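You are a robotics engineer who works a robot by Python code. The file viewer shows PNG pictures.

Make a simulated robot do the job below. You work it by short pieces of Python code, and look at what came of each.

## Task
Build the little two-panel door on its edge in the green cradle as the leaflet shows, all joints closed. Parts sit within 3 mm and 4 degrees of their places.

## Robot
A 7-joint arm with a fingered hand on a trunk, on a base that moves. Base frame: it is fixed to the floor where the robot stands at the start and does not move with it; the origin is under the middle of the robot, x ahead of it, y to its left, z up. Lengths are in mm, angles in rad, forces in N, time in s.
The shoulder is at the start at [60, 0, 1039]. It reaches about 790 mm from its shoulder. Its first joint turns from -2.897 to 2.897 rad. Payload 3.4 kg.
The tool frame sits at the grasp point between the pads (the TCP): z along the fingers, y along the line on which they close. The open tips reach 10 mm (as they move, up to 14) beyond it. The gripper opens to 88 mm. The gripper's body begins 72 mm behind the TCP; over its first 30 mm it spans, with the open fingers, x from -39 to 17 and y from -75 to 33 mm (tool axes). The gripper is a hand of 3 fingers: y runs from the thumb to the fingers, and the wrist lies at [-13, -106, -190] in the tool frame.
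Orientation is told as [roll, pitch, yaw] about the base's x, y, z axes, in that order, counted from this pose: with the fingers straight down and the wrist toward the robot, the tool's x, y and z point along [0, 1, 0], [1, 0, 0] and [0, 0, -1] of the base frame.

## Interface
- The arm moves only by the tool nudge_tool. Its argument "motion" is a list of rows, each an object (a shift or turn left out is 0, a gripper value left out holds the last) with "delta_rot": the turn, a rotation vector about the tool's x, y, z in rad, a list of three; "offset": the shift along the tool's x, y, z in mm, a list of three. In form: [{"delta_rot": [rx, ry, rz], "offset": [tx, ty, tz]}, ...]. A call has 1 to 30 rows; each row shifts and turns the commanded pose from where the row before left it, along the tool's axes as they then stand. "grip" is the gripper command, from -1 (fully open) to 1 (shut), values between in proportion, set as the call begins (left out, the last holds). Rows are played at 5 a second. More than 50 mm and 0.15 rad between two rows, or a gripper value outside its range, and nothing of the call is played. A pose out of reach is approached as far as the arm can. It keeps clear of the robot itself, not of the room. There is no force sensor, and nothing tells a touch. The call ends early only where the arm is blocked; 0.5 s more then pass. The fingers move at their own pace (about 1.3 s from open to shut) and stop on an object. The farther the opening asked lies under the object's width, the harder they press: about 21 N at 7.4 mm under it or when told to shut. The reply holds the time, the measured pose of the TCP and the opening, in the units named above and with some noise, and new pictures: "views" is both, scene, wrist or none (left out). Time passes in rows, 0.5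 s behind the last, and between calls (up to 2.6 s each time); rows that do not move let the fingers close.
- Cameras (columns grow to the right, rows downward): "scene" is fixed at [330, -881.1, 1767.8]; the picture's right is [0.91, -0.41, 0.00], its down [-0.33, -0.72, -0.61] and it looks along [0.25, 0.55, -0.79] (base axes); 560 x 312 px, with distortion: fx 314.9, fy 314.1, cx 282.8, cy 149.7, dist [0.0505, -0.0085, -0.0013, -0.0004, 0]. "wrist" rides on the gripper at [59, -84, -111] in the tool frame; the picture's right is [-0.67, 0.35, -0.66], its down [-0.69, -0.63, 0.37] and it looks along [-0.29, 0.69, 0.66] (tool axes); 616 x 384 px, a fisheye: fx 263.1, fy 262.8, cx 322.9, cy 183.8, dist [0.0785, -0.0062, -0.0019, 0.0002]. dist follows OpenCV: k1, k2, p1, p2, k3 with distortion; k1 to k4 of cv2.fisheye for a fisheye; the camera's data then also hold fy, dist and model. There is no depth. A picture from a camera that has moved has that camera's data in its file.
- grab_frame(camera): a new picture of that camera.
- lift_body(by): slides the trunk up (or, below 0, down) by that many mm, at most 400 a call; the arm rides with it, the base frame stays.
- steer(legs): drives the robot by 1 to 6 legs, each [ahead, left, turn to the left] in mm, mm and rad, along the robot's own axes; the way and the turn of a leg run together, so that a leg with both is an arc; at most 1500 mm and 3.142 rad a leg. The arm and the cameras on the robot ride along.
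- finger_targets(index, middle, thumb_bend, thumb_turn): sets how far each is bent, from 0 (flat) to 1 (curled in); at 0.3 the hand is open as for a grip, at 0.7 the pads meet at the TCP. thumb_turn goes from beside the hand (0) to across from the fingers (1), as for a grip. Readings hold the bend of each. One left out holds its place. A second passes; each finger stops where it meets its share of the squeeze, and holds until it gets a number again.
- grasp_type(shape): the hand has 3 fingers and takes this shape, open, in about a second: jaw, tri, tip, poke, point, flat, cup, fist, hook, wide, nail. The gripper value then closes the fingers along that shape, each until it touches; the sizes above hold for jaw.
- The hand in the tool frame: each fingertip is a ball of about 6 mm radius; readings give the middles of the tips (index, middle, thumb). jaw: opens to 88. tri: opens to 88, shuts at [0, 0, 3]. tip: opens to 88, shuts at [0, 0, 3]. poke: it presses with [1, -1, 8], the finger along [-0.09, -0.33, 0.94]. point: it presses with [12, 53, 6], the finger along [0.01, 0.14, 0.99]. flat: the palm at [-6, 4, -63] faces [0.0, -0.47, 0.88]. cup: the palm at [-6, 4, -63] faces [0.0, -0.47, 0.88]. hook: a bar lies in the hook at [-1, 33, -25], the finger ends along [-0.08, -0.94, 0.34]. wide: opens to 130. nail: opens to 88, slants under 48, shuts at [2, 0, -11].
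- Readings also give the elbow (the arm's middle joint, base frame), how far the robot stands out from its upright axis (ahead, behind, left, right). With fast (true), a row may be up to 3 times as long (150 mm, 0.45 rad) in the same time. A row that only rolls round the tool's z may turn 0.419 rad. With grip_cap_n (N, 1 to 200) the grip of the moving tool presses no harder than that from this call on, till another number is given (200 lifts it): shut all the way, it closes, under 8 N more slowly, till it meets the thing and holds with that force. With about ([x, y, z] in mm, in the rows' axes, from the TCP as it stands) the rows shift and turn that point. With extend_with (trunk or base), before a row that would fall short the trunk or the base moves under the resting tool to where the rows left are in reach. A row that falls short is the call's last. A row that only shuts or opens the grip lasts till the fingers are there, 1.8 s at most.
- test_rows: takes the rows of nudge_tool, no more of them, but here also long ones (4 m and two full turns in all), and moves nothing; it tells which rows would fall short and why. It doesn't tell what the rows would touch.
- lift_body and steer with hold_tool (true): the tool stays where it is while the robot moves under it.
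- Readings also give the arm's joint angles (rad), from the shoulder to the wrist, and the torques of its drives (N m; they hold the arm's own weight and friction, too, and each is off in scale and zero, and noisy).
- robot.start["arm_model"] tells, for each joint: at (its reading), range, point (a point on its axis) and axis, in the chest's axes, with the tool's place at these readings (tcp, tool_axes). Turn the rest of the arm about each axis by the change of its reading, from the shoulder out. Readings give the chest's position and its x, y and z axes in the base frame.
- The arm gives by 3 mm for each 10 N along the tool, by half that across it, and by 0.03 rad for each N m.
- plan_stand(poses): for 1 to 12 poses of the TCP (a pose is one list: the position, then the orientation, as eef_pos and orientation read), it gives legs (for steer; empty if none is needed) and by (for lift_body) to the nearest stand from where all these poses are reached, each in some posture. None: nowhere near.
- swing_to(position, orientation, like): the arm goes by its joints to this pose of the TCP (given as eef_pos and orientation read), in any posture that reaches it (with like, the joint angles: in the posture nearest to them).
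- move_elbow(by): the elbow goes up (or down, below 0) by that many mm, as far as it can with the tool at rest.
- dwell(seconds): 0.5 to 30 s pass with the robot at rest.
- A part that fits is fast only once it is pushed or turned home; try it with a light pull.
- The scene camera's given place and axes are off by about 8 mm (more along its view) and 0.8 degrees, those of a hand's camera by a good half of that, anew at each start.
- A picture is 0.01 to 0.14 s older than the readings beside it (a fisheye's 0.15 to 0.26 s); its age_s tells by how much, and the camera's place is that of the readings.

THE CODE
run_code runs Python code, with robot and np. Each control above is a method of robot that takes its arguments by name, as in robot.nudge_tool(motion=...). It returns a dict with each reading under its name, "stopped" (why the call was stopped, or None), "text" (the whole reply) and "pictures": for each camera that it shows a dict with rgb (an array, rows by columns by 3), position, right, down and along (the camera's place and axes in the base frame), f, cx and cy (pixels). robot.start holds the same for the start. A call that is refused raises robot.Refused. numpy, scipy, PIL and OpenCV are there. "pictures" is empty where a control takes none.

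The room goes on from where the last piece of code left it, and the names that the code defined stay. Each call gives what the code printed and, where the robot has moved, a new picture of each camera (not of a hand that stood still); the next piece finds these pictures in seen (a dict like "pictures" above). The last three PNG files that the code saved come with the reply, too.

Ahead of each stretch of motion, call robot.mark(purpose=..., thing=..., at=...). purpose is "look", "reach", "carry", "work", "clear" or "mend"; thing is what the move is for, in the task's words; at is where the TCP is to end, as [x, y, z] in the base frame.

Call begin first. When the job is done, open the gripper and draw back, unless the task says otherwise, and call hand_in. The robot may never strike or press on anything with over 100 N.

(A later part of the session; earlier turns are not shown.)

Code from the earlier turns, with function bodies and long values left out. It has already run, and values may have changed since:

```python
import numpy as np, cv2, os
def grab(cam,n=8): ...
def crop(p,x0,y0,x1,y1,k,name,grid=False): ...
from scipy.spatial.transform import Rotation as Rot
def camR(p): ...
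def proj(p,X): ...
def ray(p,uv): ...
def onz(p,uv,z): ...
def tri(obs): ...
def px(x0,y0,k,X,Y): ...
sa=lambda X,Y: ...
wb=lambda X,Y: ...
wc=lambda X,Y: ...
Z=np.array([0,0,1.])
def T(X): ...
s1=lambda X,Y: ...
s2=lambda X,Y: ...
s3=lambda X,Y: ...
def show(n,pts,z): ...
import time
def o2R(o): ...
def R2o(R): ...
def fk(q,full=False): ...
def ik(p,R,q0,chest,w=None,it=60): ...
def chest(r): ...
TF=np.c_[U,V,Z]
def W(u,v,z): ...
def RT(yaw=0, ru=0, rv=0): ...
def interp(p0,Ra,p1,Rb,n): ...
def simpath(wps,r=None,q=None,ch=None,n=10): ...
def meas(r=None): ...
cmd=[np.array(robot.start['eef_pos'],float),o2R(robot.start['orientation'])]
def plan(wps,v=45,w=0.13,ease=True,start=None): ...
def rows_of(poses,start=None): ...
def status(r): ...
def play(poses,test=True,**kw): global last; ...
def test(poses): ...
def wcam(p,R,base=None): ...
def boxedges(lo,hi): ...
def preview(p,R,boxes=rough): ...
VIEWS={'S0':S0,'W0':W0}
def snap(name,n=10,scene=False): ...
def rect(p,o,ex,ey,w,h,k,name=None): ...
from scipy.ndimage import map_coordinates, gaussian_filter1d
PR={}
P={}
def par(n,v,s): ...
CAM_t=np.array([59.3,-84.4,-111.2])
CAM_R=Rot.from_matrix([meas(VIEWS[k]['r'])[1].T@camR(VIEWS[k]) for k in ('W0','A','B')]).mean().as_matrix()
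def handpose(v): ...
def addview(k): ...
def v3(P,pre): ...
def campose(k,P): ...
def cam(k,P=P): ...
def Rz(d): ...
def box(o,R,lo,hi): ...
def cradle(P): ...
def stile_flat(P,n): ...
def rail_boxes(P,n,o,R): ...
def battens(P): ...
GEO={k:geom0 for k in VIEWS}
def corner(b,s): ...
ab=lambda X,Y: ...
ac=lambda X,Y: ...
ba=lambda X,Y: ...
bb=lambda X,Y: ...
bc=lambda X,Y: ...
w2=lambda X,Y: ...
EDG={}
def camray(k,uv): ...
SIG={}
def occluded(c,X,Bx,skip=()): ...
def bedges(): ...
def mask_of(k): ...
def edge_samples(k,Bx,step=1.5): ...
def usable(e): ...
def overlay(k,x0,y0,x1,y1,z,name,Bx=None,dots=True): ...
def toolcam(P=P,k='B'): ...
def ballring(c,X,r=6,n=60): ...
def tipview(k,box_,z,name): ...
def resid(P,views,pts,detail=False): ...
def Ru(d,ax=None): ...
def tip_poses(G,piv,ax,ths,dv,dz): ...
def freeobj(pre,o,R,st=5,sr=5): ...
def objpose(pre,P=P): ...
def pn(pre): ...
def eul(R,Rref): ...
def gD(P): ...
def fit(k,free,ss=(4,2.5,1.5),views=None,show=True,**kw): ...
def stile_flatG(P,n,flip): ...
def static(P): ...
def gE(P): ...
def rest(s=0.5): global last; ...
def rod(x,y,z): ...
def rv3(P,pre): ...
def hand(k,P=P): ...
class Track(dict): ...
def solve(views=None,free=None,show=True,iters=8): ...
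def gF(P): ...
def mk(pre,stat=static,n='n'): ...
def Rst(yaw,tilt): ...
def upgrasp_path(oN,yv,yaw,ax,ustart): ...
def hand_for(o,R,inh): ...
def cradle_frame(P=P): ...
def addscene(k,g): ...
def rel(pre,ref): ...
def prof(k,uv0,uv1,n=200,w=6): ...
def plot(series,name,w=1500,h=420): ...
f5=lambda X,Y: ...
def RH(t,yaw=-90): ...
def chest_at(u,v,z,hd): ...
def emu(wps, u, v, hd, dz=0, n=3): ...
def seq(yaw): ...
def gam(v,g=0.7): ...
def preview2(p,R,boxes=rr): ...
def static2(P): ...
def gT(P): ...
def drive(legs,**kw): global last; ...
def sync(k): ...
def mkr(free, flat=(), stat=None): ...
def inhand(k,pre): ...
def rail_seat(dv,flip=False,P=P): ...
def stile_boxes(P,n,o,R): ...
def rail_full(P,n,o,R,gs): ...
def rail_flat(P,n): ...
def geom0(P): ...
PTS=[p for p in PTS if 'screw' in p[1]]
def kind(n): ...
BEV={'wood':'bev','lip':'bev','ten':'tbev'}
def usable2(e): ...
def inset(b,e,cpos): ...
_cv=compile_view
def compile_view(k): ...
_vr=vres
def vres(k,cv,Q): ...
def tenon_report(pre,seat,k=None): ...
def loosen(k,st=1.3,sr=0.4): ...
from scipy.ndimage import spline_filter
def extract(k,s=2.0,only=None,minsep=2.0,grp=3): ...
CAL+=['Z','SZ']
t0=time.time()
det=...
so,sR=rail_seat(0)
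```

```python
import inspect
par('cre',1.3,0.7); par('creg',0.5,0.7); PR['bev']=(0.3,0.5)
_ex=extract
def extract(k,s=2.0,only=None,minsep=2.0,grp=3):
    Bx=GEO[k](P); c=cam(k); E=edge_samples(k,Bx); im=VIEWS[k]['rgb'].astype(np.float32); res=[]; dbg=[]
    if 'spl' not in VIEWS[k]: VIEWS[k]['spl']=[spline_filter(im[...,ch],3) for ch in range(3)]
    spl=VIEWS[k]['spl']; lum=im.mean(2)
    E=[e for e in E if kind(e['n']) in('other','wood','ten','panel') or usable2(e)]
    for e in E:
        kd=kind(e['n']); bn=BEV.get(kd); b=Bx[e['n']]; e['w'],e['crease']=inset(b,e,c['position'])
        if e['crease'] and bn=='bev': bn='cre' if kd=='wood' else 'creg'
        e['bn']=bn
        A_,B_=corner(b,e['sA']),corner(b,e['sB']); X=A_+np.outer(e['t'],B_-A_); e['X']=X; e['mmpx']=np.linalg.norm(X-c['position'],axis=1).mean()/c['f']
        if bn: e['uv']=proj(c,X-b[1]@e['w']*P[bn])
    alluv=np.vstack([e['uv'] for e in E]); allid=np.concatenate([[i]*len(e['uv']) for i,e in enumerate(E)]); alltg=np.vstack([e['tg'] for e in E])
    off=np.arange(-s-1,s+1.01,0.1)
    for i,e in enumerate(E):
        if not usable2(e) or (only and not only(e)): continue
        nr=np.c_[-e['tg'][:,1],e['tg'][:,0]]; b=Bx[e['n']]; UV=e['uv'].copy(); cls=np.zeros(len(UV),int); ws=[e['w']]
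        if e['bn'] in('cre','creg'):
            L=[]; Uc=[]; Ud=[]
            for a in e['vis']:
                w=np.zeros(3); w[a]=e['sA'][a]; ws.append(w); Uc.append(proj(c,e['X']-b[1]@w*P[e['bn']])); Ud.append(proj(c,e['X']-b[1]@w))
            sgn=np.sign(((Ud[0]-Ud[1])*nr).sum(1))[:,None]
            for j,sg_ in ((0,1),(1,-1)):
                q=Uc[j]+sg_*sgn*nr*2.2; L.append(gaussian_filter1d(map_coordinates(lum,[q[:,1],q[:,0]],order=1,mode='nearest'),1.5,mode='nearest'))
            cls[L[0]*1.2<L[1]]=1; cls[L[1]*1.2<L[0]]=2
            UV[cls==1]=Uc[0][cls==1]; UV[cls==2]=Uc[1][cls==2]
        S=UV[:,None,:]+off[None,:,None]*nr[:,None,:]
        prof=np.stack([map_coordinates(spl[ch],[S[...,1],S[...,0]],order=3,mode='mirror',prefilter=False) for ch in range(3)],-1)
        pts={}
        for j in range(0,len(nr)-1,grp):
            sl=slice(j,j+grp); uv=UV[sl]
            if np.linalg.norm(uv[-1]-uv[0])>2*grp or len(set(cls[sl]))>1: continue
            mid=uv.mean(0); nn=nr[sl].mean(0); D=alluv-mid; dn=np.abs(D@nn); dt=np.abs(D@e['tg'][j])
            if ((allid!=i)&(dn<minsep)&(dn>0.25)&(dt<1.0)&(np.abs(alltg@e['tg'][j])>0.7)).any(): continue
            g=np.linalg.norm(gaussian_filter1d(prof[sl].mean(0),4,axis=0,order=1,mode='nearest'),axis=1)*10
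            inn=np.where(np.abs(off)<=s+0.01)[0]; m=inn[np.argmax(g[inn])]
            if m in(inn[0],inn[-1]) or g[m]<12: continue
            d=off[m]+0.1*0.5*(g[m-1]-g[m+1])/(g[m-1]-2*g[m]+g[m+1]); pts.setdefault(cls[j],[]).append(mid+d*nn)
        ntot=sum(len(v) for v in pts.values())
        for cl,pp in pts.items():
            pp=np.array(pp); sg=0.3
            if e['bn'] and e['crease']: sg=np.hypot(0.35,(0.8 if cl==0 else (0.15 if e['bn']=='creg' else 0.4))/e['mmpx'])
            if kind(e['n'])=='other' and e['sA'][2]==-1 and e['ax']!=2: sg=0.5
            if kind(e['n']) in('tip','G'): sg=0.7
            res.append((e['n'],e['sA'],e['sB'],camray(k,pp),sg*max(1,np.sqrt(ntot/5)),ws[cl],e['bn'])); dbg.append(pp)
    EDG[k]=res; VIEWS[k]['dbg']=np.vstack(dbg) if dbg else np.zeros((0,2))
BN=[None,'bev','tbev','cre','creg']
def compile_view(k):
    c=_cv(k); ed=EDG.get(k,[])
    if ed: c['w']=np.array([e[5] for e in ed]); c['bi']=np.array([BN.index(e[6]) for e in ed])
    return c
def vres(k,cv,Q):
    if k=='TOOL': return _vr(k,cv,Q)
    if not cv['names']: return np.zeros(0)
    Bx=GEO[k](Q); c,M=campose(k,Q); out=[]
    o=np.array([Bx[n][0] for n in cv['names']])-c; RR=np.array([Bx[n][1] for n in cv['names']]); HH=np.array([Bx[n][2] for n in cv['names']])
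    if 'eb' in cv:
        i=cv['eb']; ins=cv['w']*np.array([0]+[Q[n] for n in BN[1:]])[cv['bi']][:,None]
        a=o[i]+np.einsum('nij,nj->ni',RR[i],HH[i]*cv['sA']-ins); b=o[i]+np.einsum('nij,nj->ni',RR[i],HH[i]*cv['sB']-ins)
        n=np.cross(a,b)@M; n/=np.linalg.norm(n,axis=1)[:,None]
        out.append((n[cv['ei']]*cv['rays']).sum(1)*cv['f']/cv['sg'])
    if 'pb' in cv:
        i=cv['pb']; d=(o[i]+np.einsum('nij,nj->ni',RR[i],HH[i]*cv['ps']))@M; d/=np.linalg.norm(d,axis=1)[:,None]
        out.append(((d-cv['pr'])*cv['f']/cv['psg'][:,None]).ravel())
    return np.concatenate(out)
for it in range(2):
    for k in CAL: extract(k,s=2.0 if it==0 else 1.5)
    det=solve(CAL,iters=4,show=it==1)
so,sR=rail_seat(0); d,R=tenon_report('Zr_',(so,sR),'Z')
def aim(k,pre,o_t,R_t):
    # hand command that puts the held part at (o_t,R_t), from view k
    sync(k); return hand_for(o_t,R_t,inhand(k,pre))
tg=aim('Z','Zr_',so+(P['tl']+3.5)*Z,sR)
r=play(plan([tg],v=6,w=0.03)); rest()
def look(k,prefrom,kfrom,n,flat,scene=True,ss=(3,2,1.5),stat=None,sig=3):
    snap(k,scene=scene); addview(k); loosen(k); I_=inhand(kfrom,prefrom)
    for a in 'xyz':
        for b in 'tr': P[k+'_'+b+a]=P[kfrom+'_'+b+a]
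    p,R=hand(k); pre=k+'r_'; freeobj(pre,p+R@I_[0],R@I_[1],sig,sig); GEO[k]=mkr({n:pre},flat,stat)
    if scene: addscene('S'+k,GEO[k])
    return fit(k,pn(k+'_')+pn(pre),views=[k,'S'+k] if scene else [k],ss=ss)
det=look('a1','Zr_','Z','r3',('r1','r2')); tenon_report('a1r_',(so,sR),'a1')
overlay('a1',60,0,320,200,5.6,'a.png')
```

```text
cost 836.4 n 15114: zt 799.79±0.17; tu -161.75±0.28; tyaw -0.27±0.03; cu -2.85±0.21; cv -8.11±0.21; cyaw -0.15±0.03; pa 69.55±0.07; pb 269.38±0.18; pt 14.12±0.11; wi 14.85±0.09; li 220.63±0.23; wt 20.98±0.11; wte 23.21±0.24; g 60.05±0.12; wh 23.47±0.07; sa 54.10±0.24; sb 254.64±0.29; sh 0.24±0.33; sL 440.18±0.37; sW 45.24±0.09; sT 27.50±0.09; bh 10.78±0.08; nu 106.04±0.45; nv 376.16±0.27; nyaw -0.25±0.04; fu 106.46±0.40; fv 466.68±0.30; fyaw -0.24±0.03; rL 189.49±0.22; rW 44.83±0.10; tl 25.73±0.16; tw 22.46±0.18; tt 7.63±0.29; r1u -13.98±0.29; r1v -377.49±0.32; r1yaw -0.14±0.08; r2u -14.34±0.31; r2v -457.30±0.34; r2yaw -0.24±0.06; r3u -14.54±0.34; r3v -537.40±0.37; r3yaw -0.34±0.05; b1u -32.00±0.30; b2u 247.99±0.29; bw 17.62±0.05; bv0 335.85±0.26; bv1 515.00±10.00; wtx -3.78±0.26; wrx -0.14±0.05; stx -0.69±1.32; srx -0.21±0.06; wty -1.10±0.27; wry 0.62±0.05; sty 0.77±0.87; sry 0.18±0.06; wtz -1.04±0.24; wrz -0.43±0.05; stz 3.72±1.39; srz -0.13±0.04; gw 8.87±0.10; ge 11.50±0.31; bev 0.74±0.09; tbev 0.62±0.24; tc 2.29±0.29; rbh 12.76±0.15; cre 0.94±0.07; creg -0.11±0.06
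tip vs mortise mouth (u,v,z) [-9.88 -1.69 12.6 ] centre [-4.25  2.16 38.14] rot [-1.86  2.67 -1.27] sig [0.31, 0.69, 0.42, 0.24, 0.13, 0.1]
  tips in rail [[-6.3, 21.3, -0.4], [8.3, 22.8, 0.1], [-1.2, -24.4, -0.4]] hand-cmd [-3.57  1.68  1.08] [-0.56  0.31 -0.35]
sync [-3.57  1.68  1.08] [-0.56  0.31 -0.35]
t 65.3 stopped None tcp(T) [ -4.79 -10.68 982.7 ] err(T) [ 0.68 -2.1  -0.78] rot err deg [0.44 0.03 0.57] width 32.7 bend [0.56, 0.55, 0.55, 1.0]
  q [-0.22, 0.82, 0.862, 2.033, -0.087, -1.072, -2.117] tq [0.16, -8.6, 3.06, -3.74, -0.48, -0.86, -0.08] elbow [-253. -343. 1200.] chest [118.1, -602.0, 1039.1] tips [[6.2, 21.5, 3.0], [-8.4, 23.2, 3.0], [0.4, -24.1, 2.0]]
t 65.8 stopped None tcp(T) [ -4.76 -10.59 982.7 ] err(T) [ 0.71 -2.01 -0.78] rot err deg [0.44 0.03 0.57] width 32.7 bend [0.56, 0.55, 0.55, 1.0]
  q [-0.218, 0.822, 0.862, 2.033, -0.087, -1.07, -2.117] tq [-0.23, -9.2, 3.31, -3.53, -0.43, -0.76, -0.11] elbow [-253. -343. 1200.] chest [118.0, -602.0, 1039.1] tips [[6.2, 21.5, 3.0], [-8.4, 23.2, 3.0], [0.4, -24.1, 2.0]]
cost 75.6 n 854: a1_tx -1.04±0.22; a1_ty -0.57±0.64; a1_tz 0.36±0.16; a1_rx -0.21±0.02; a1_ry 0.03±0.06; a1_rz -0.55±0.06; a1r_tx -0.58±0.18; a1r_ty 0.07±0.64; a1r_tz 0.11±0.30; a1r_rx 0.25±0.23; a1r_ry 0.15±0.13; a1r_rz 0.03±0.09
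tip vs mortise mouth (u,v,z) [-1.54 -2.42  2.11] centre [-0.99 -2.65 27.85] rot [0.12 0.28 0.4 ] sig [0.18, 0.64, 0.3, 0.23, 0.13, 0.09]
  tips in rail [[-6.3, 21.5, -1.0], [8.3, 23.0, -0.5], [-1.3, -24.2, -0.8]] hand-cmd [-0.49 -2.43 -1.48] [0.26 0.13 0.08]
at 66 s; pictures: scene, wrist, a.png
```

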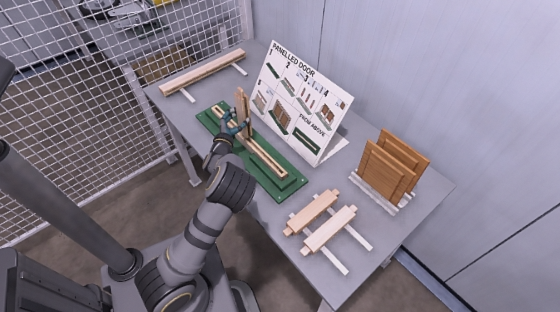

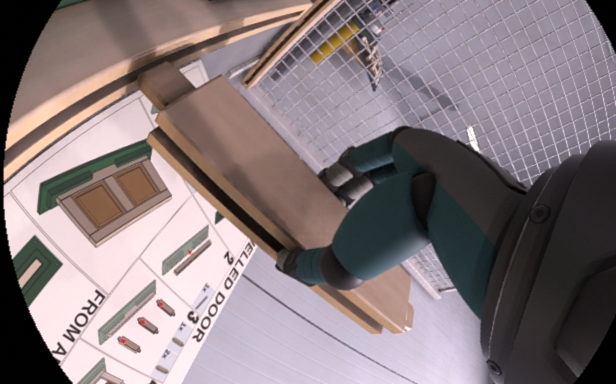

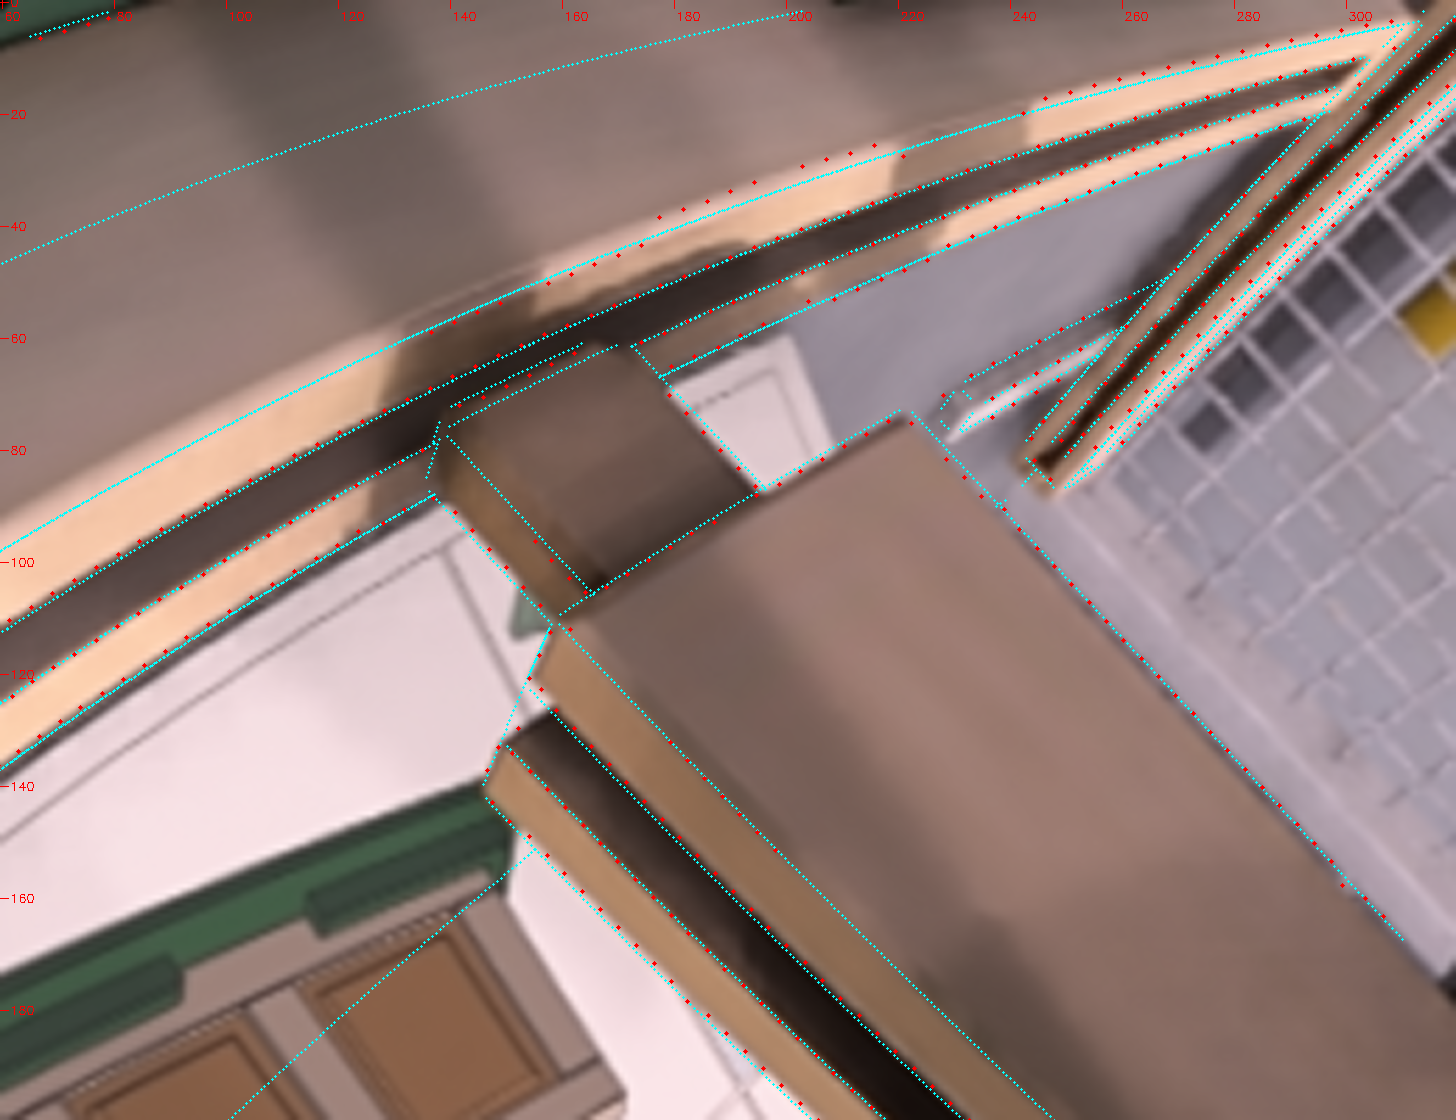

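```python
tg=aim('a1','a1r_',so+(P['tl']-6)*Z,sR); tg=(tg[0],cmd[1].copy()); 
d,_=tenon_report('a1r_',(so,sR)); dxy=-d*np.array([1,1,0])
r=play([(cmd[0]+dxy,cmd[1]),(cmd[0]+dxy-3*Z,cmd[1]),(cmd[0]+dxy-8*Z,cmd[1])]); rest()
det=look('a2','a1r_','a1','r3',('r1','r2')); tenon_report('a2r_',(so,sR),'a2')
overlay('a2',60,0,320,200,5.6,'a.png',dots=False)
```

```text
sync [-0.49 -2.43 -1.48] [0.26 0.13 0.08]
tip vs mortise mouth (u,v,z) [-1.54 -2.42  2.11] centre [-0.99 -2.65 27.85] rot [0.12 0.28 0.4 ] sig [0.18, 0.64, 0.3, 0.23, 0.13, 0.09]
t 66.9 stopped None tcp(T) [ -2.52  -7.91 974.  ] err(T) [1.9  0.68 0.01] rot err deg [ 0.18 -0.09  0.49] width 32.3 bend [0.56, 0.55, 0.55, 0.99]
  q [-0.232, 0.846, 0.846, 2.018, -0.101, -1.08, -2.117] tq [-0.04, -9.42, 3.35, -3.24, -0.39, -0.75, -0.11] elbow [-251. -342. 1195.] chest [118.0, -602.0, 1039.1] tips [[4.3, 21.4, 3.7], [-8.6, 21.8, 2.9], [2.8, -23.8, 2.3]]
t 67.4 stopped None tcp(T) [ -2.65  -7.98 974.1 ] err(T) [1.77 0.61 0.11] rot err deg [ 0.18 -0.09  0.49] width 32.2 bend [0.56, 0.55, 0.55, 0.99]
  q [-0.232, 0.845, 0.846, 2.019, -0.099, -1.079, -2.117] tq [-0.11, -9.32, 3.34, -3.52, -0.44, -0.8, -0.12] elbow [-251. -342. 1195.] chest [118.0, -602.0, 1039.1] tips [[4.3, 21.4, 3.7], [-10.4, 22.3, 3.5], [2.8, -23.8, 2.3]]
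cost 107.4 n 703: a2_tx -1.27±0.22; a2_ty -2.40±0.52; a2_tz 0.83±0.13; a2_rx -0.11±0.02; a2_ry 0.14±0.07; a2_rz -0.45±0.07; a2r_tx 2.12±0.16; a2r_ty -2.18±0.53; a2r_tz 2.18±0.30; a2r_rx 1.80±0.27; a2r_ry 2.67±0.15; a2r_rz 1.19±0.11
tip vs mortise mouth (u,v,z) [-6.52 -5.13 -3.19] centre [-0.35 -2.6  22.36] rot [-1.15  2.97  2.21] sig [0.16, 0.53, 0.3, 0.27, 0.15, 0.11]
  tips in rail [[-5.4, 21.9, -4.0], [9.3, 22.3, -2.6], [-5.8, -23.3, -2.1]] hand-cmd [ 0.52 -1.87  0.87] [0.06 0.11 0.1 ]
at 67 s; pictures: scene, wrist, a.png
```

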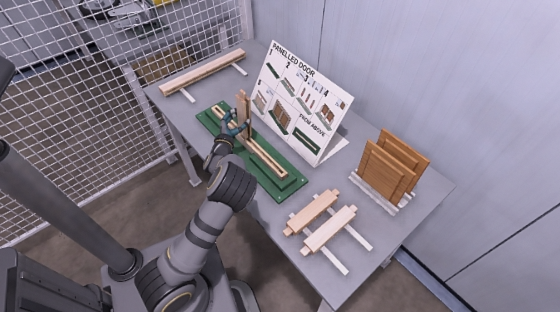

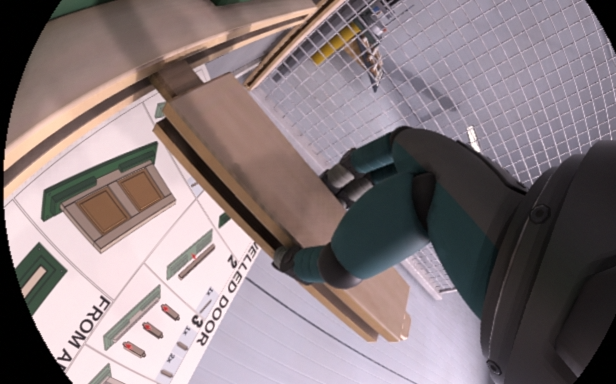

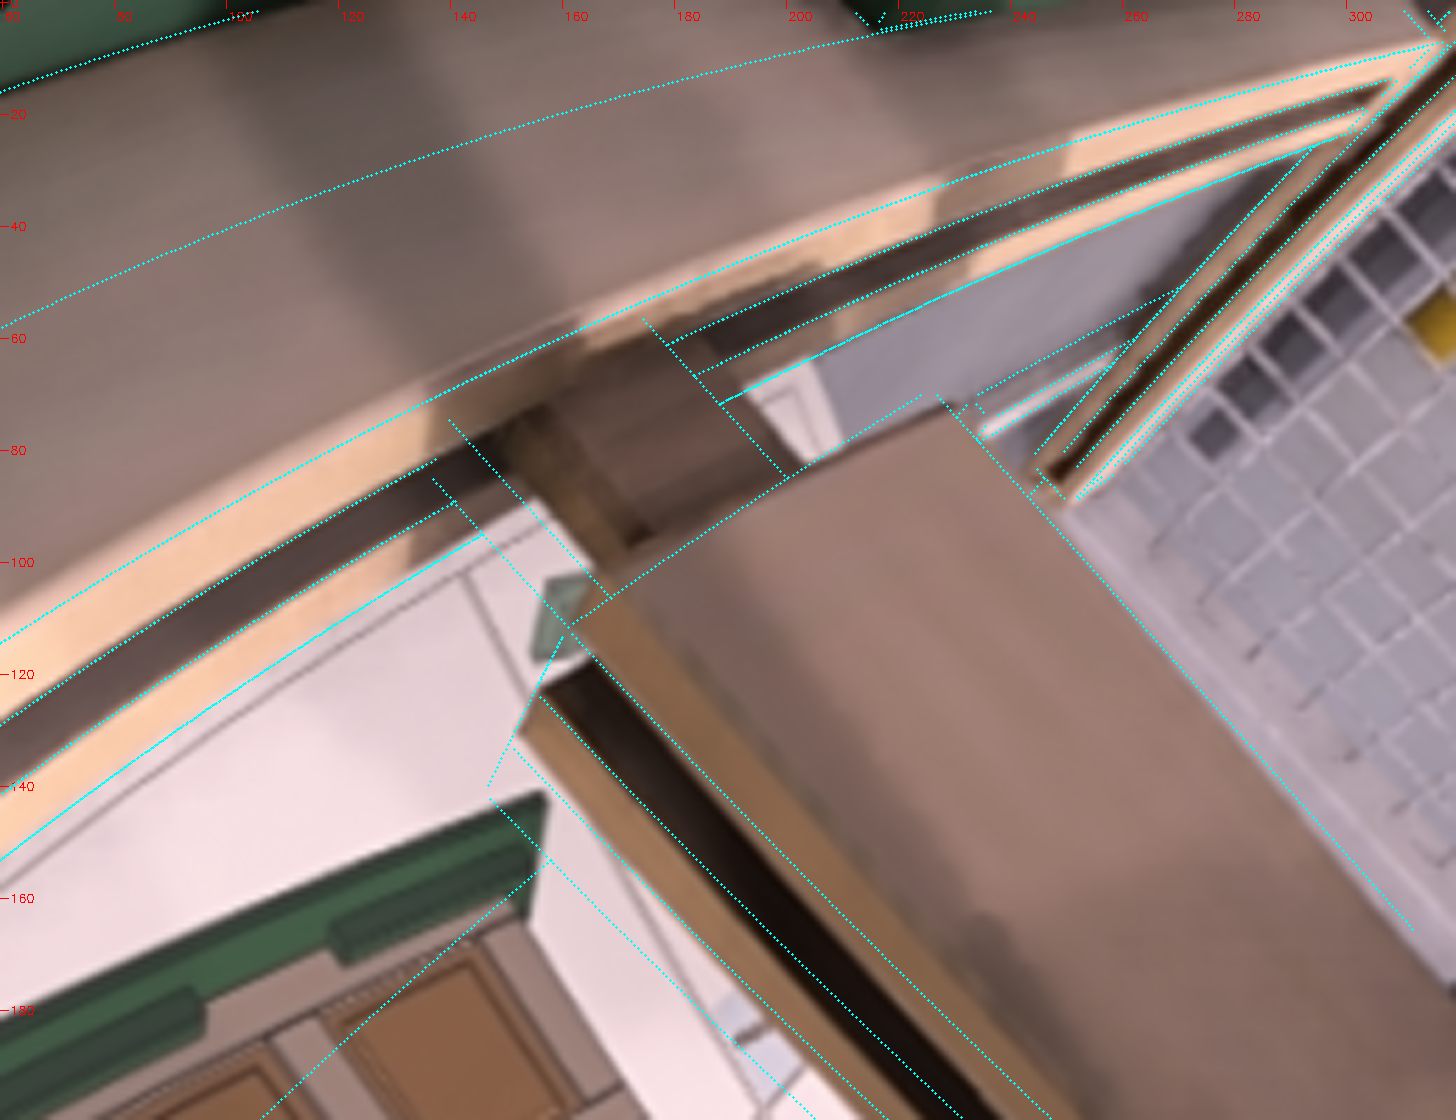

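```python
crop(gam(VIEWS['a2']),130,40,250,150,10,'a.png',10); crop(gam(VIEWS['a2']),260,220,430,360,8,'b.png',10); crop(VIEWS['Sa2'],205,75,285,165,13,'c.png',10)
```

```text
at 67 s; pictures: a.png, b.png, c.png
```

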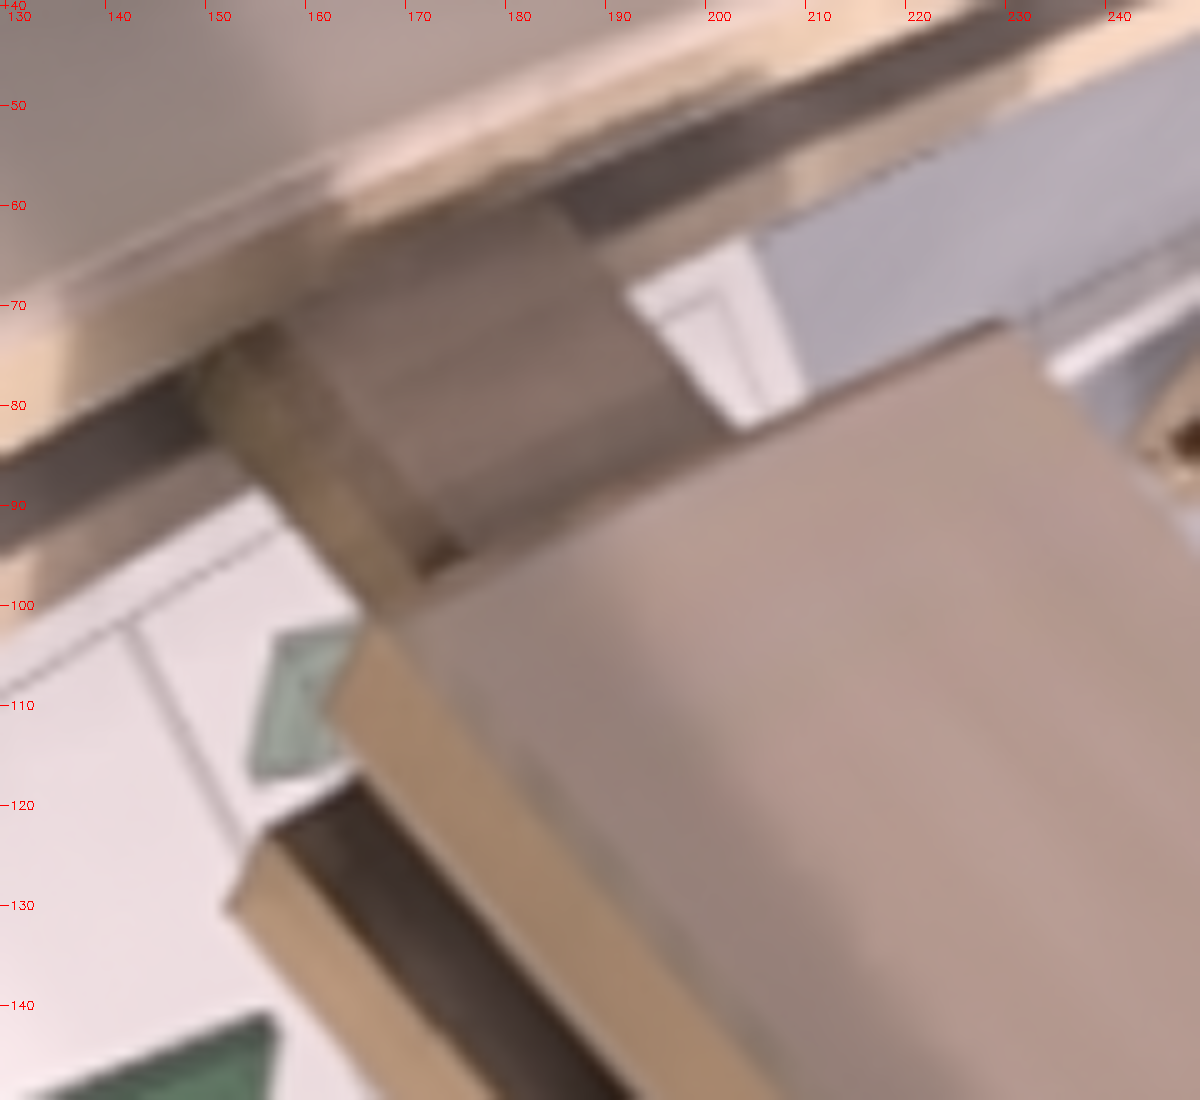

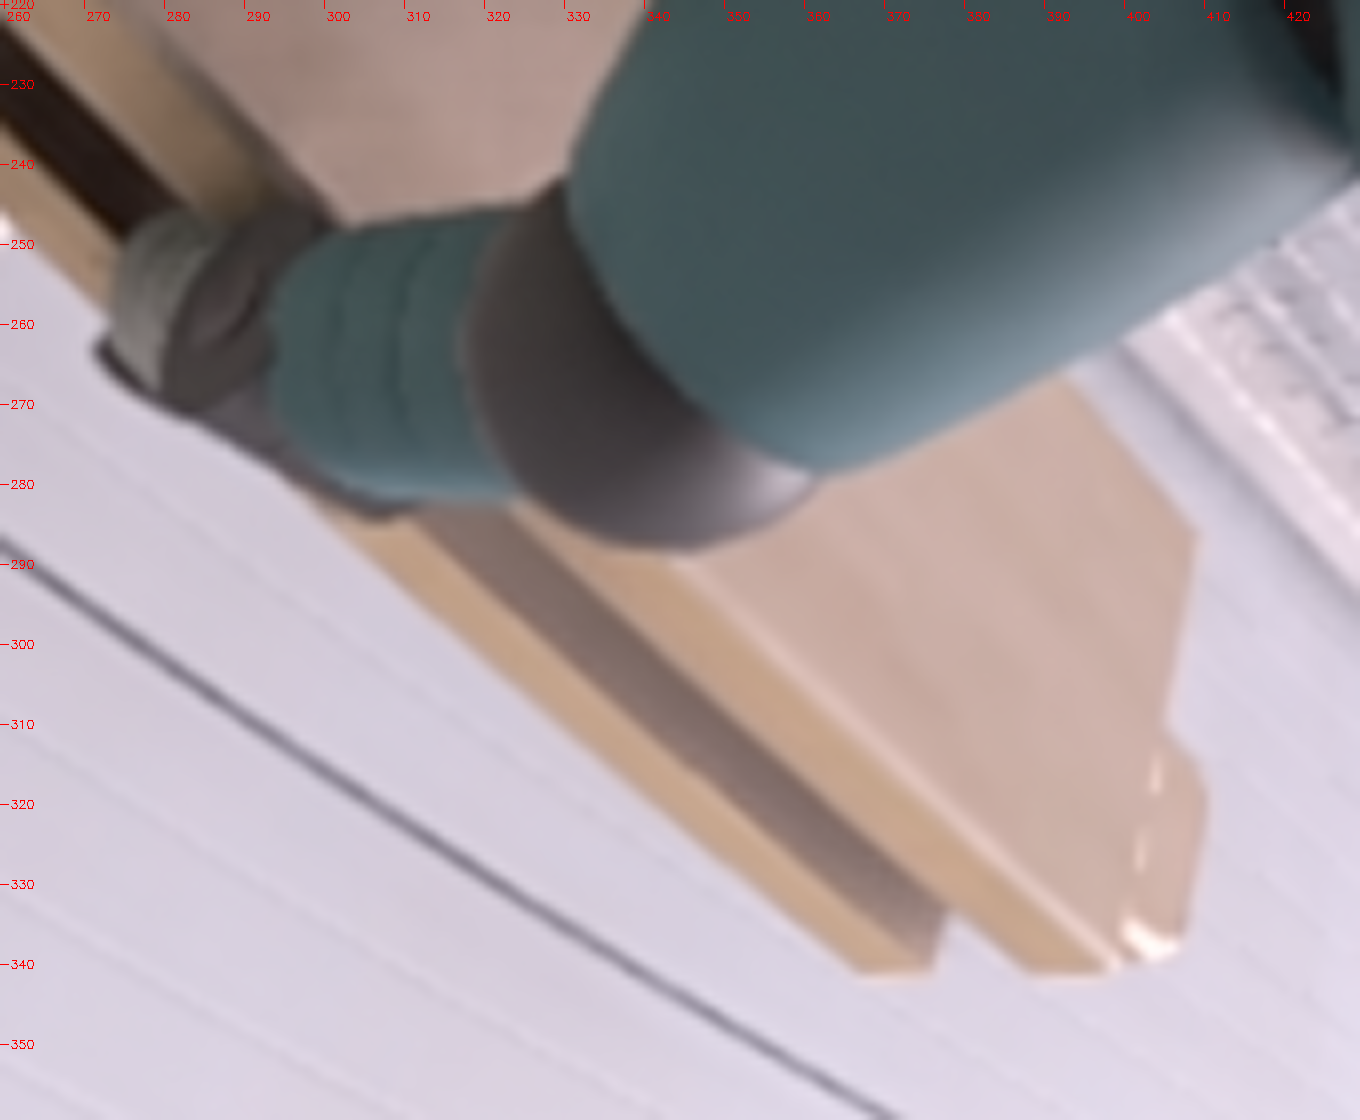

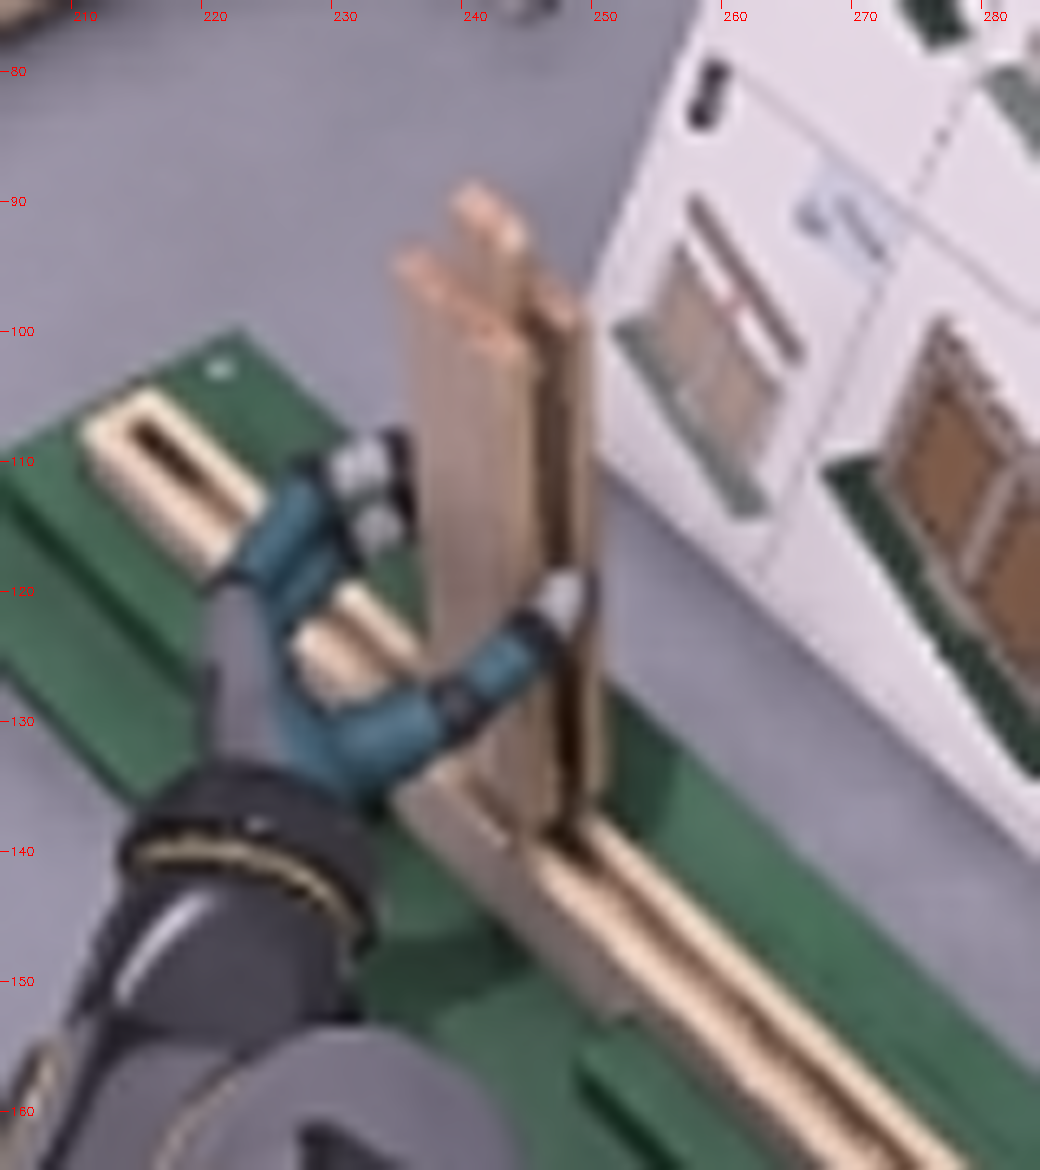

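```python
def manual(k,pre,n,pts,ss=(2.5,1.5),scene=True):
    global PTS
    for m in pn(pre): PR[m]=(0,10)
    keep=PTS; EDG[k]=[e for e in EDG[k] if not e[0].startswith(n)]
    PTS=keep+[(k,n,s,uv,1.0) for s,uv in pts]; solve([k],pn(k+'_')+pn(pre),show=False); PTS=keep
    return fit(k,pn(k+'_')+pn(pre),views=[k,'S'+k] if scene else [k],ss=ss)
a_=lambda X,Y:px(130,40,10,X,Y); b_=lambda X,Y:px(260,220,8,X,Y)
det=manual('a2','a2r_','r3',[((-1,-1,1),a_(368,612)),((-1,1,1),a_(1003,317)),((-1,-1,-1),a_(222,908)),((1,-1,-1),b_(858,975)),((1,-1,1),b_(1110,975)),((1,1,1),b_(1200,535))])
tenon_report('a2r_',(so,sR),'a2')
overlay('a2',60,0,440,360,3.8,'a.png',dots=False)
for k,pre in (('Y','Yr_'),('Z','Zr_'),('a1','a1r_'),('a2','a2r_')):
    I_=inhand(k,pre); print(k,I_[0],np.degrees(Rot.from_matrix(I_[1]@np.diag([-1,1,-1.])).as_rotvec()),VIEWS[k]['r']['fingertips'])
```

```text
cost 65.1 n 847: a2_tx -1.71±0.21; a2_ty -1.60±0.49; a2_tz 0.84±0.13; a2_rx -0.13±0.02; a2_ry 0.05±0.06; a2_rz -0.54±0.06; a2r_tx -0.21±0.17; a2r_ty -1.08±0.48; a2r_tz 0.43±0.28; a2r_rx 0.06±0.23; a2r_ry 0.31±0.14; a2r_rz -4.11±0.10
tip vs mortise mouth (u,v,z) [ 0.06  7.22 -5.39] centre [ 1.38 -1.49 20.02] rot [4.15 0.63 0.45] sig [0.17, 0.48, 0.28, 0.23, 0.14, 0.1]
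  tips in rail [[-5.2, 21.4, -1.2], [9.4, 23.1, -0.4], [-1.3, -23.7, -0.6]] hand-cmd [ 0.32 -0.97  0.88] [0.   0.03 0.01]
Y [-1.75 -0.57  1.71] [ 1.55 -0.17  0.11] [[5.1, 21.9, 2.9], [-8.4, 23.2, 3.0], [-1.0, -23.9, 2.5]]
Z [-0.4   0.31  2.28] [ 1.49  1.78 -0.85] [[6.2, 21.5, 3.0], [-8.4, 23.2, 3.0], [0.4, -24.1, 2.0]]
a1 [-0.52  0.1   1.78] [ 1.17  1.94 -0.99] [[6.2, 21.5, 3.0], [-8.4, 23.2, 3.0], [0.4, -24.1, 2.0]]
a2 [ 0.19 -0.21  2.26] [1.19 2.21 3.05] [[4.3, 21.4, 3.7], [-10.4, 22.3, 3.5], [2.8, -23.8, 2.3]]
at 67 s; pictures: a.png
```

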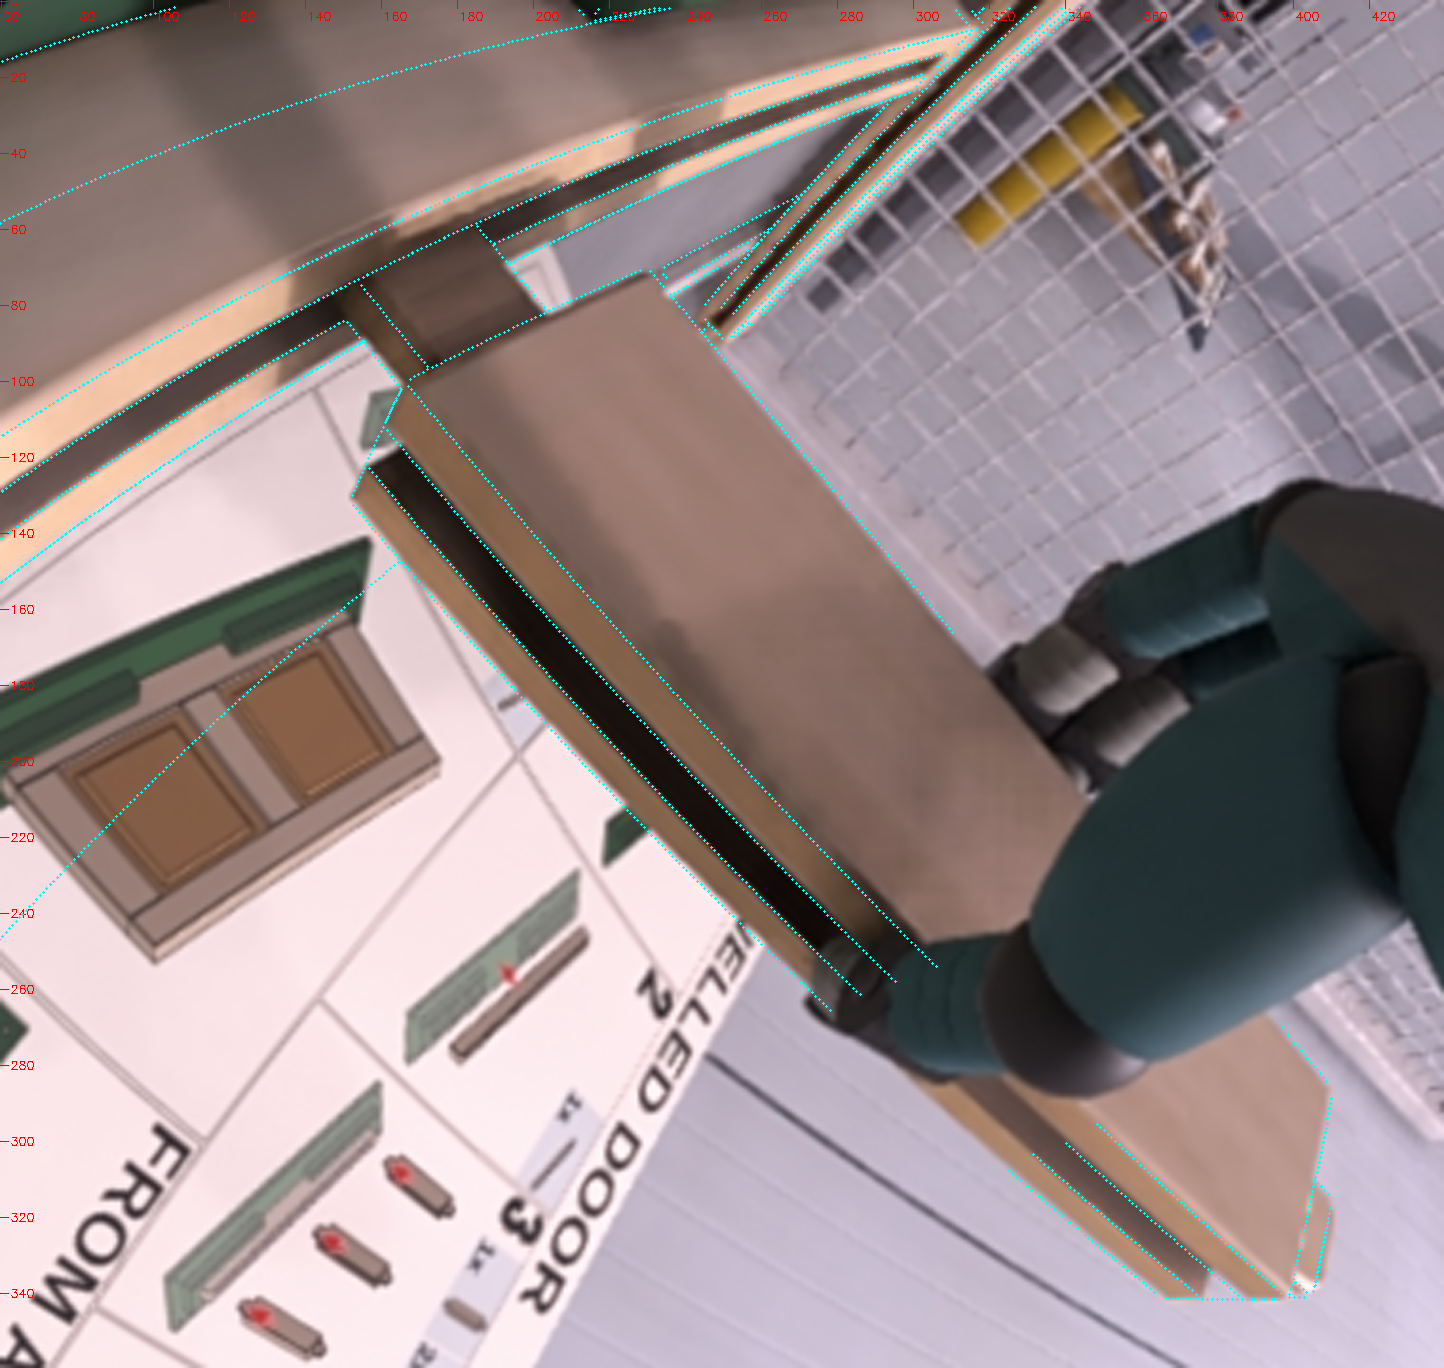

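```python
tg=aim('a2','a2r_',so+(P['tl']-5)*Z,sR)
r=play(plan([tg],v=4,w=0.025)); rest()
det=look('a3','a2r_','a2','r3',('r1','r2'),ss=(5,3,1.5)); tenon_report('a3r_',(so,sR),'a3')
I_=inhand('a3','a3r_'); print(I_[0],np.degrees(Rot.from_matrix(I_[1]@np.diag([-1,1,-1.])).as_rotvec()))
overlay('a3',60,0,440,360,3.8,'a.png',dots=False)
```

```text
sync [ 0.32 -0.97  0.88] [0.   0.03 0.01]
t 68.8 stopped None tcp(T) [ -4.33  -7.69 974.3 ] err(T) [ 1.15  0.36 -1.24] rot err deg [ 0.33 -0.22  0.55] width 32.3 bend [0.56, 0.55, 0.55, 1.0]
  q [-0.246, 0.826, 0.848, 2.019, -0.051, -1.047, -2.194] tq [-0.64, -9.55, 3.27, -3.27, -0.35, -0.87, -0.17] elbow [-254. -337. 1198.] chest [118.0, -602.0, 1039.1] tips [[4.3, 21.4, 3.7], [-10.4, 22.3, 3.5], [1.5, -24.5, 1.9]]
t 69.3 stopped None tcp(T) [ -4.76  -7.36 974.4 ] err(T) [ 0.73  0.69 -1.14] rot err deg [ 0.33 -0.22  0.55] width 32.3 bend [0.56, 0.55, 0.55, 1.0]
  q [-0.246, 0.826, 0.848, 2.019, -0.051, -1.049, -2.194] tq [-0.16, -9.0, 3.23, -3.62, -0.47, -0.79, -0.11] elbow [-254. -337. 1198.] chest [118.0, -602.0, 1039.1] tips [[4.3, 21.4, 3.7], [-9.3, 22.9, 3.1], [0.7, -23.8, 2.0]]
cost 97.0 n 877: a3_tx -1.09±0.19; a3_ty -0.41±0.50; a3_tz 0.51±0.13; a3_rx -0.20±0.02; a3_ry 0.02±0.06; a3_rz -0.14±0.05; a3r_tx 0.75±0.17; a3r_ty 1.17±0.50; a3r_tz -0.72±0.26; a3r_rx 0.32±0.23; a3r_ry 0.19±0.13; a3r_rz 2.70±0.09
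tip vs mortise mouth (u,v,z) [-0.56 -4.02 -4.89] centre [-0.34  1.32 20.72] rot [-2.54  0.13  0.41] sig [0.17, 0.5, 0.26, 0.23, 0.13, 0.09]
  tips in rail [[-5.3, 21.5, -1.4], [8.2, 23.0, -0.2], [-1.4, -23.7, -0.5]] hand-cmd [-0.12  1.12 -1.11] [ 0.09 -0.07  0.49]
[-0.92 -0.07  2.1 ] [1.21 2.44 0.42]
at 69 s; pictures: scene, wrist, a.png
```

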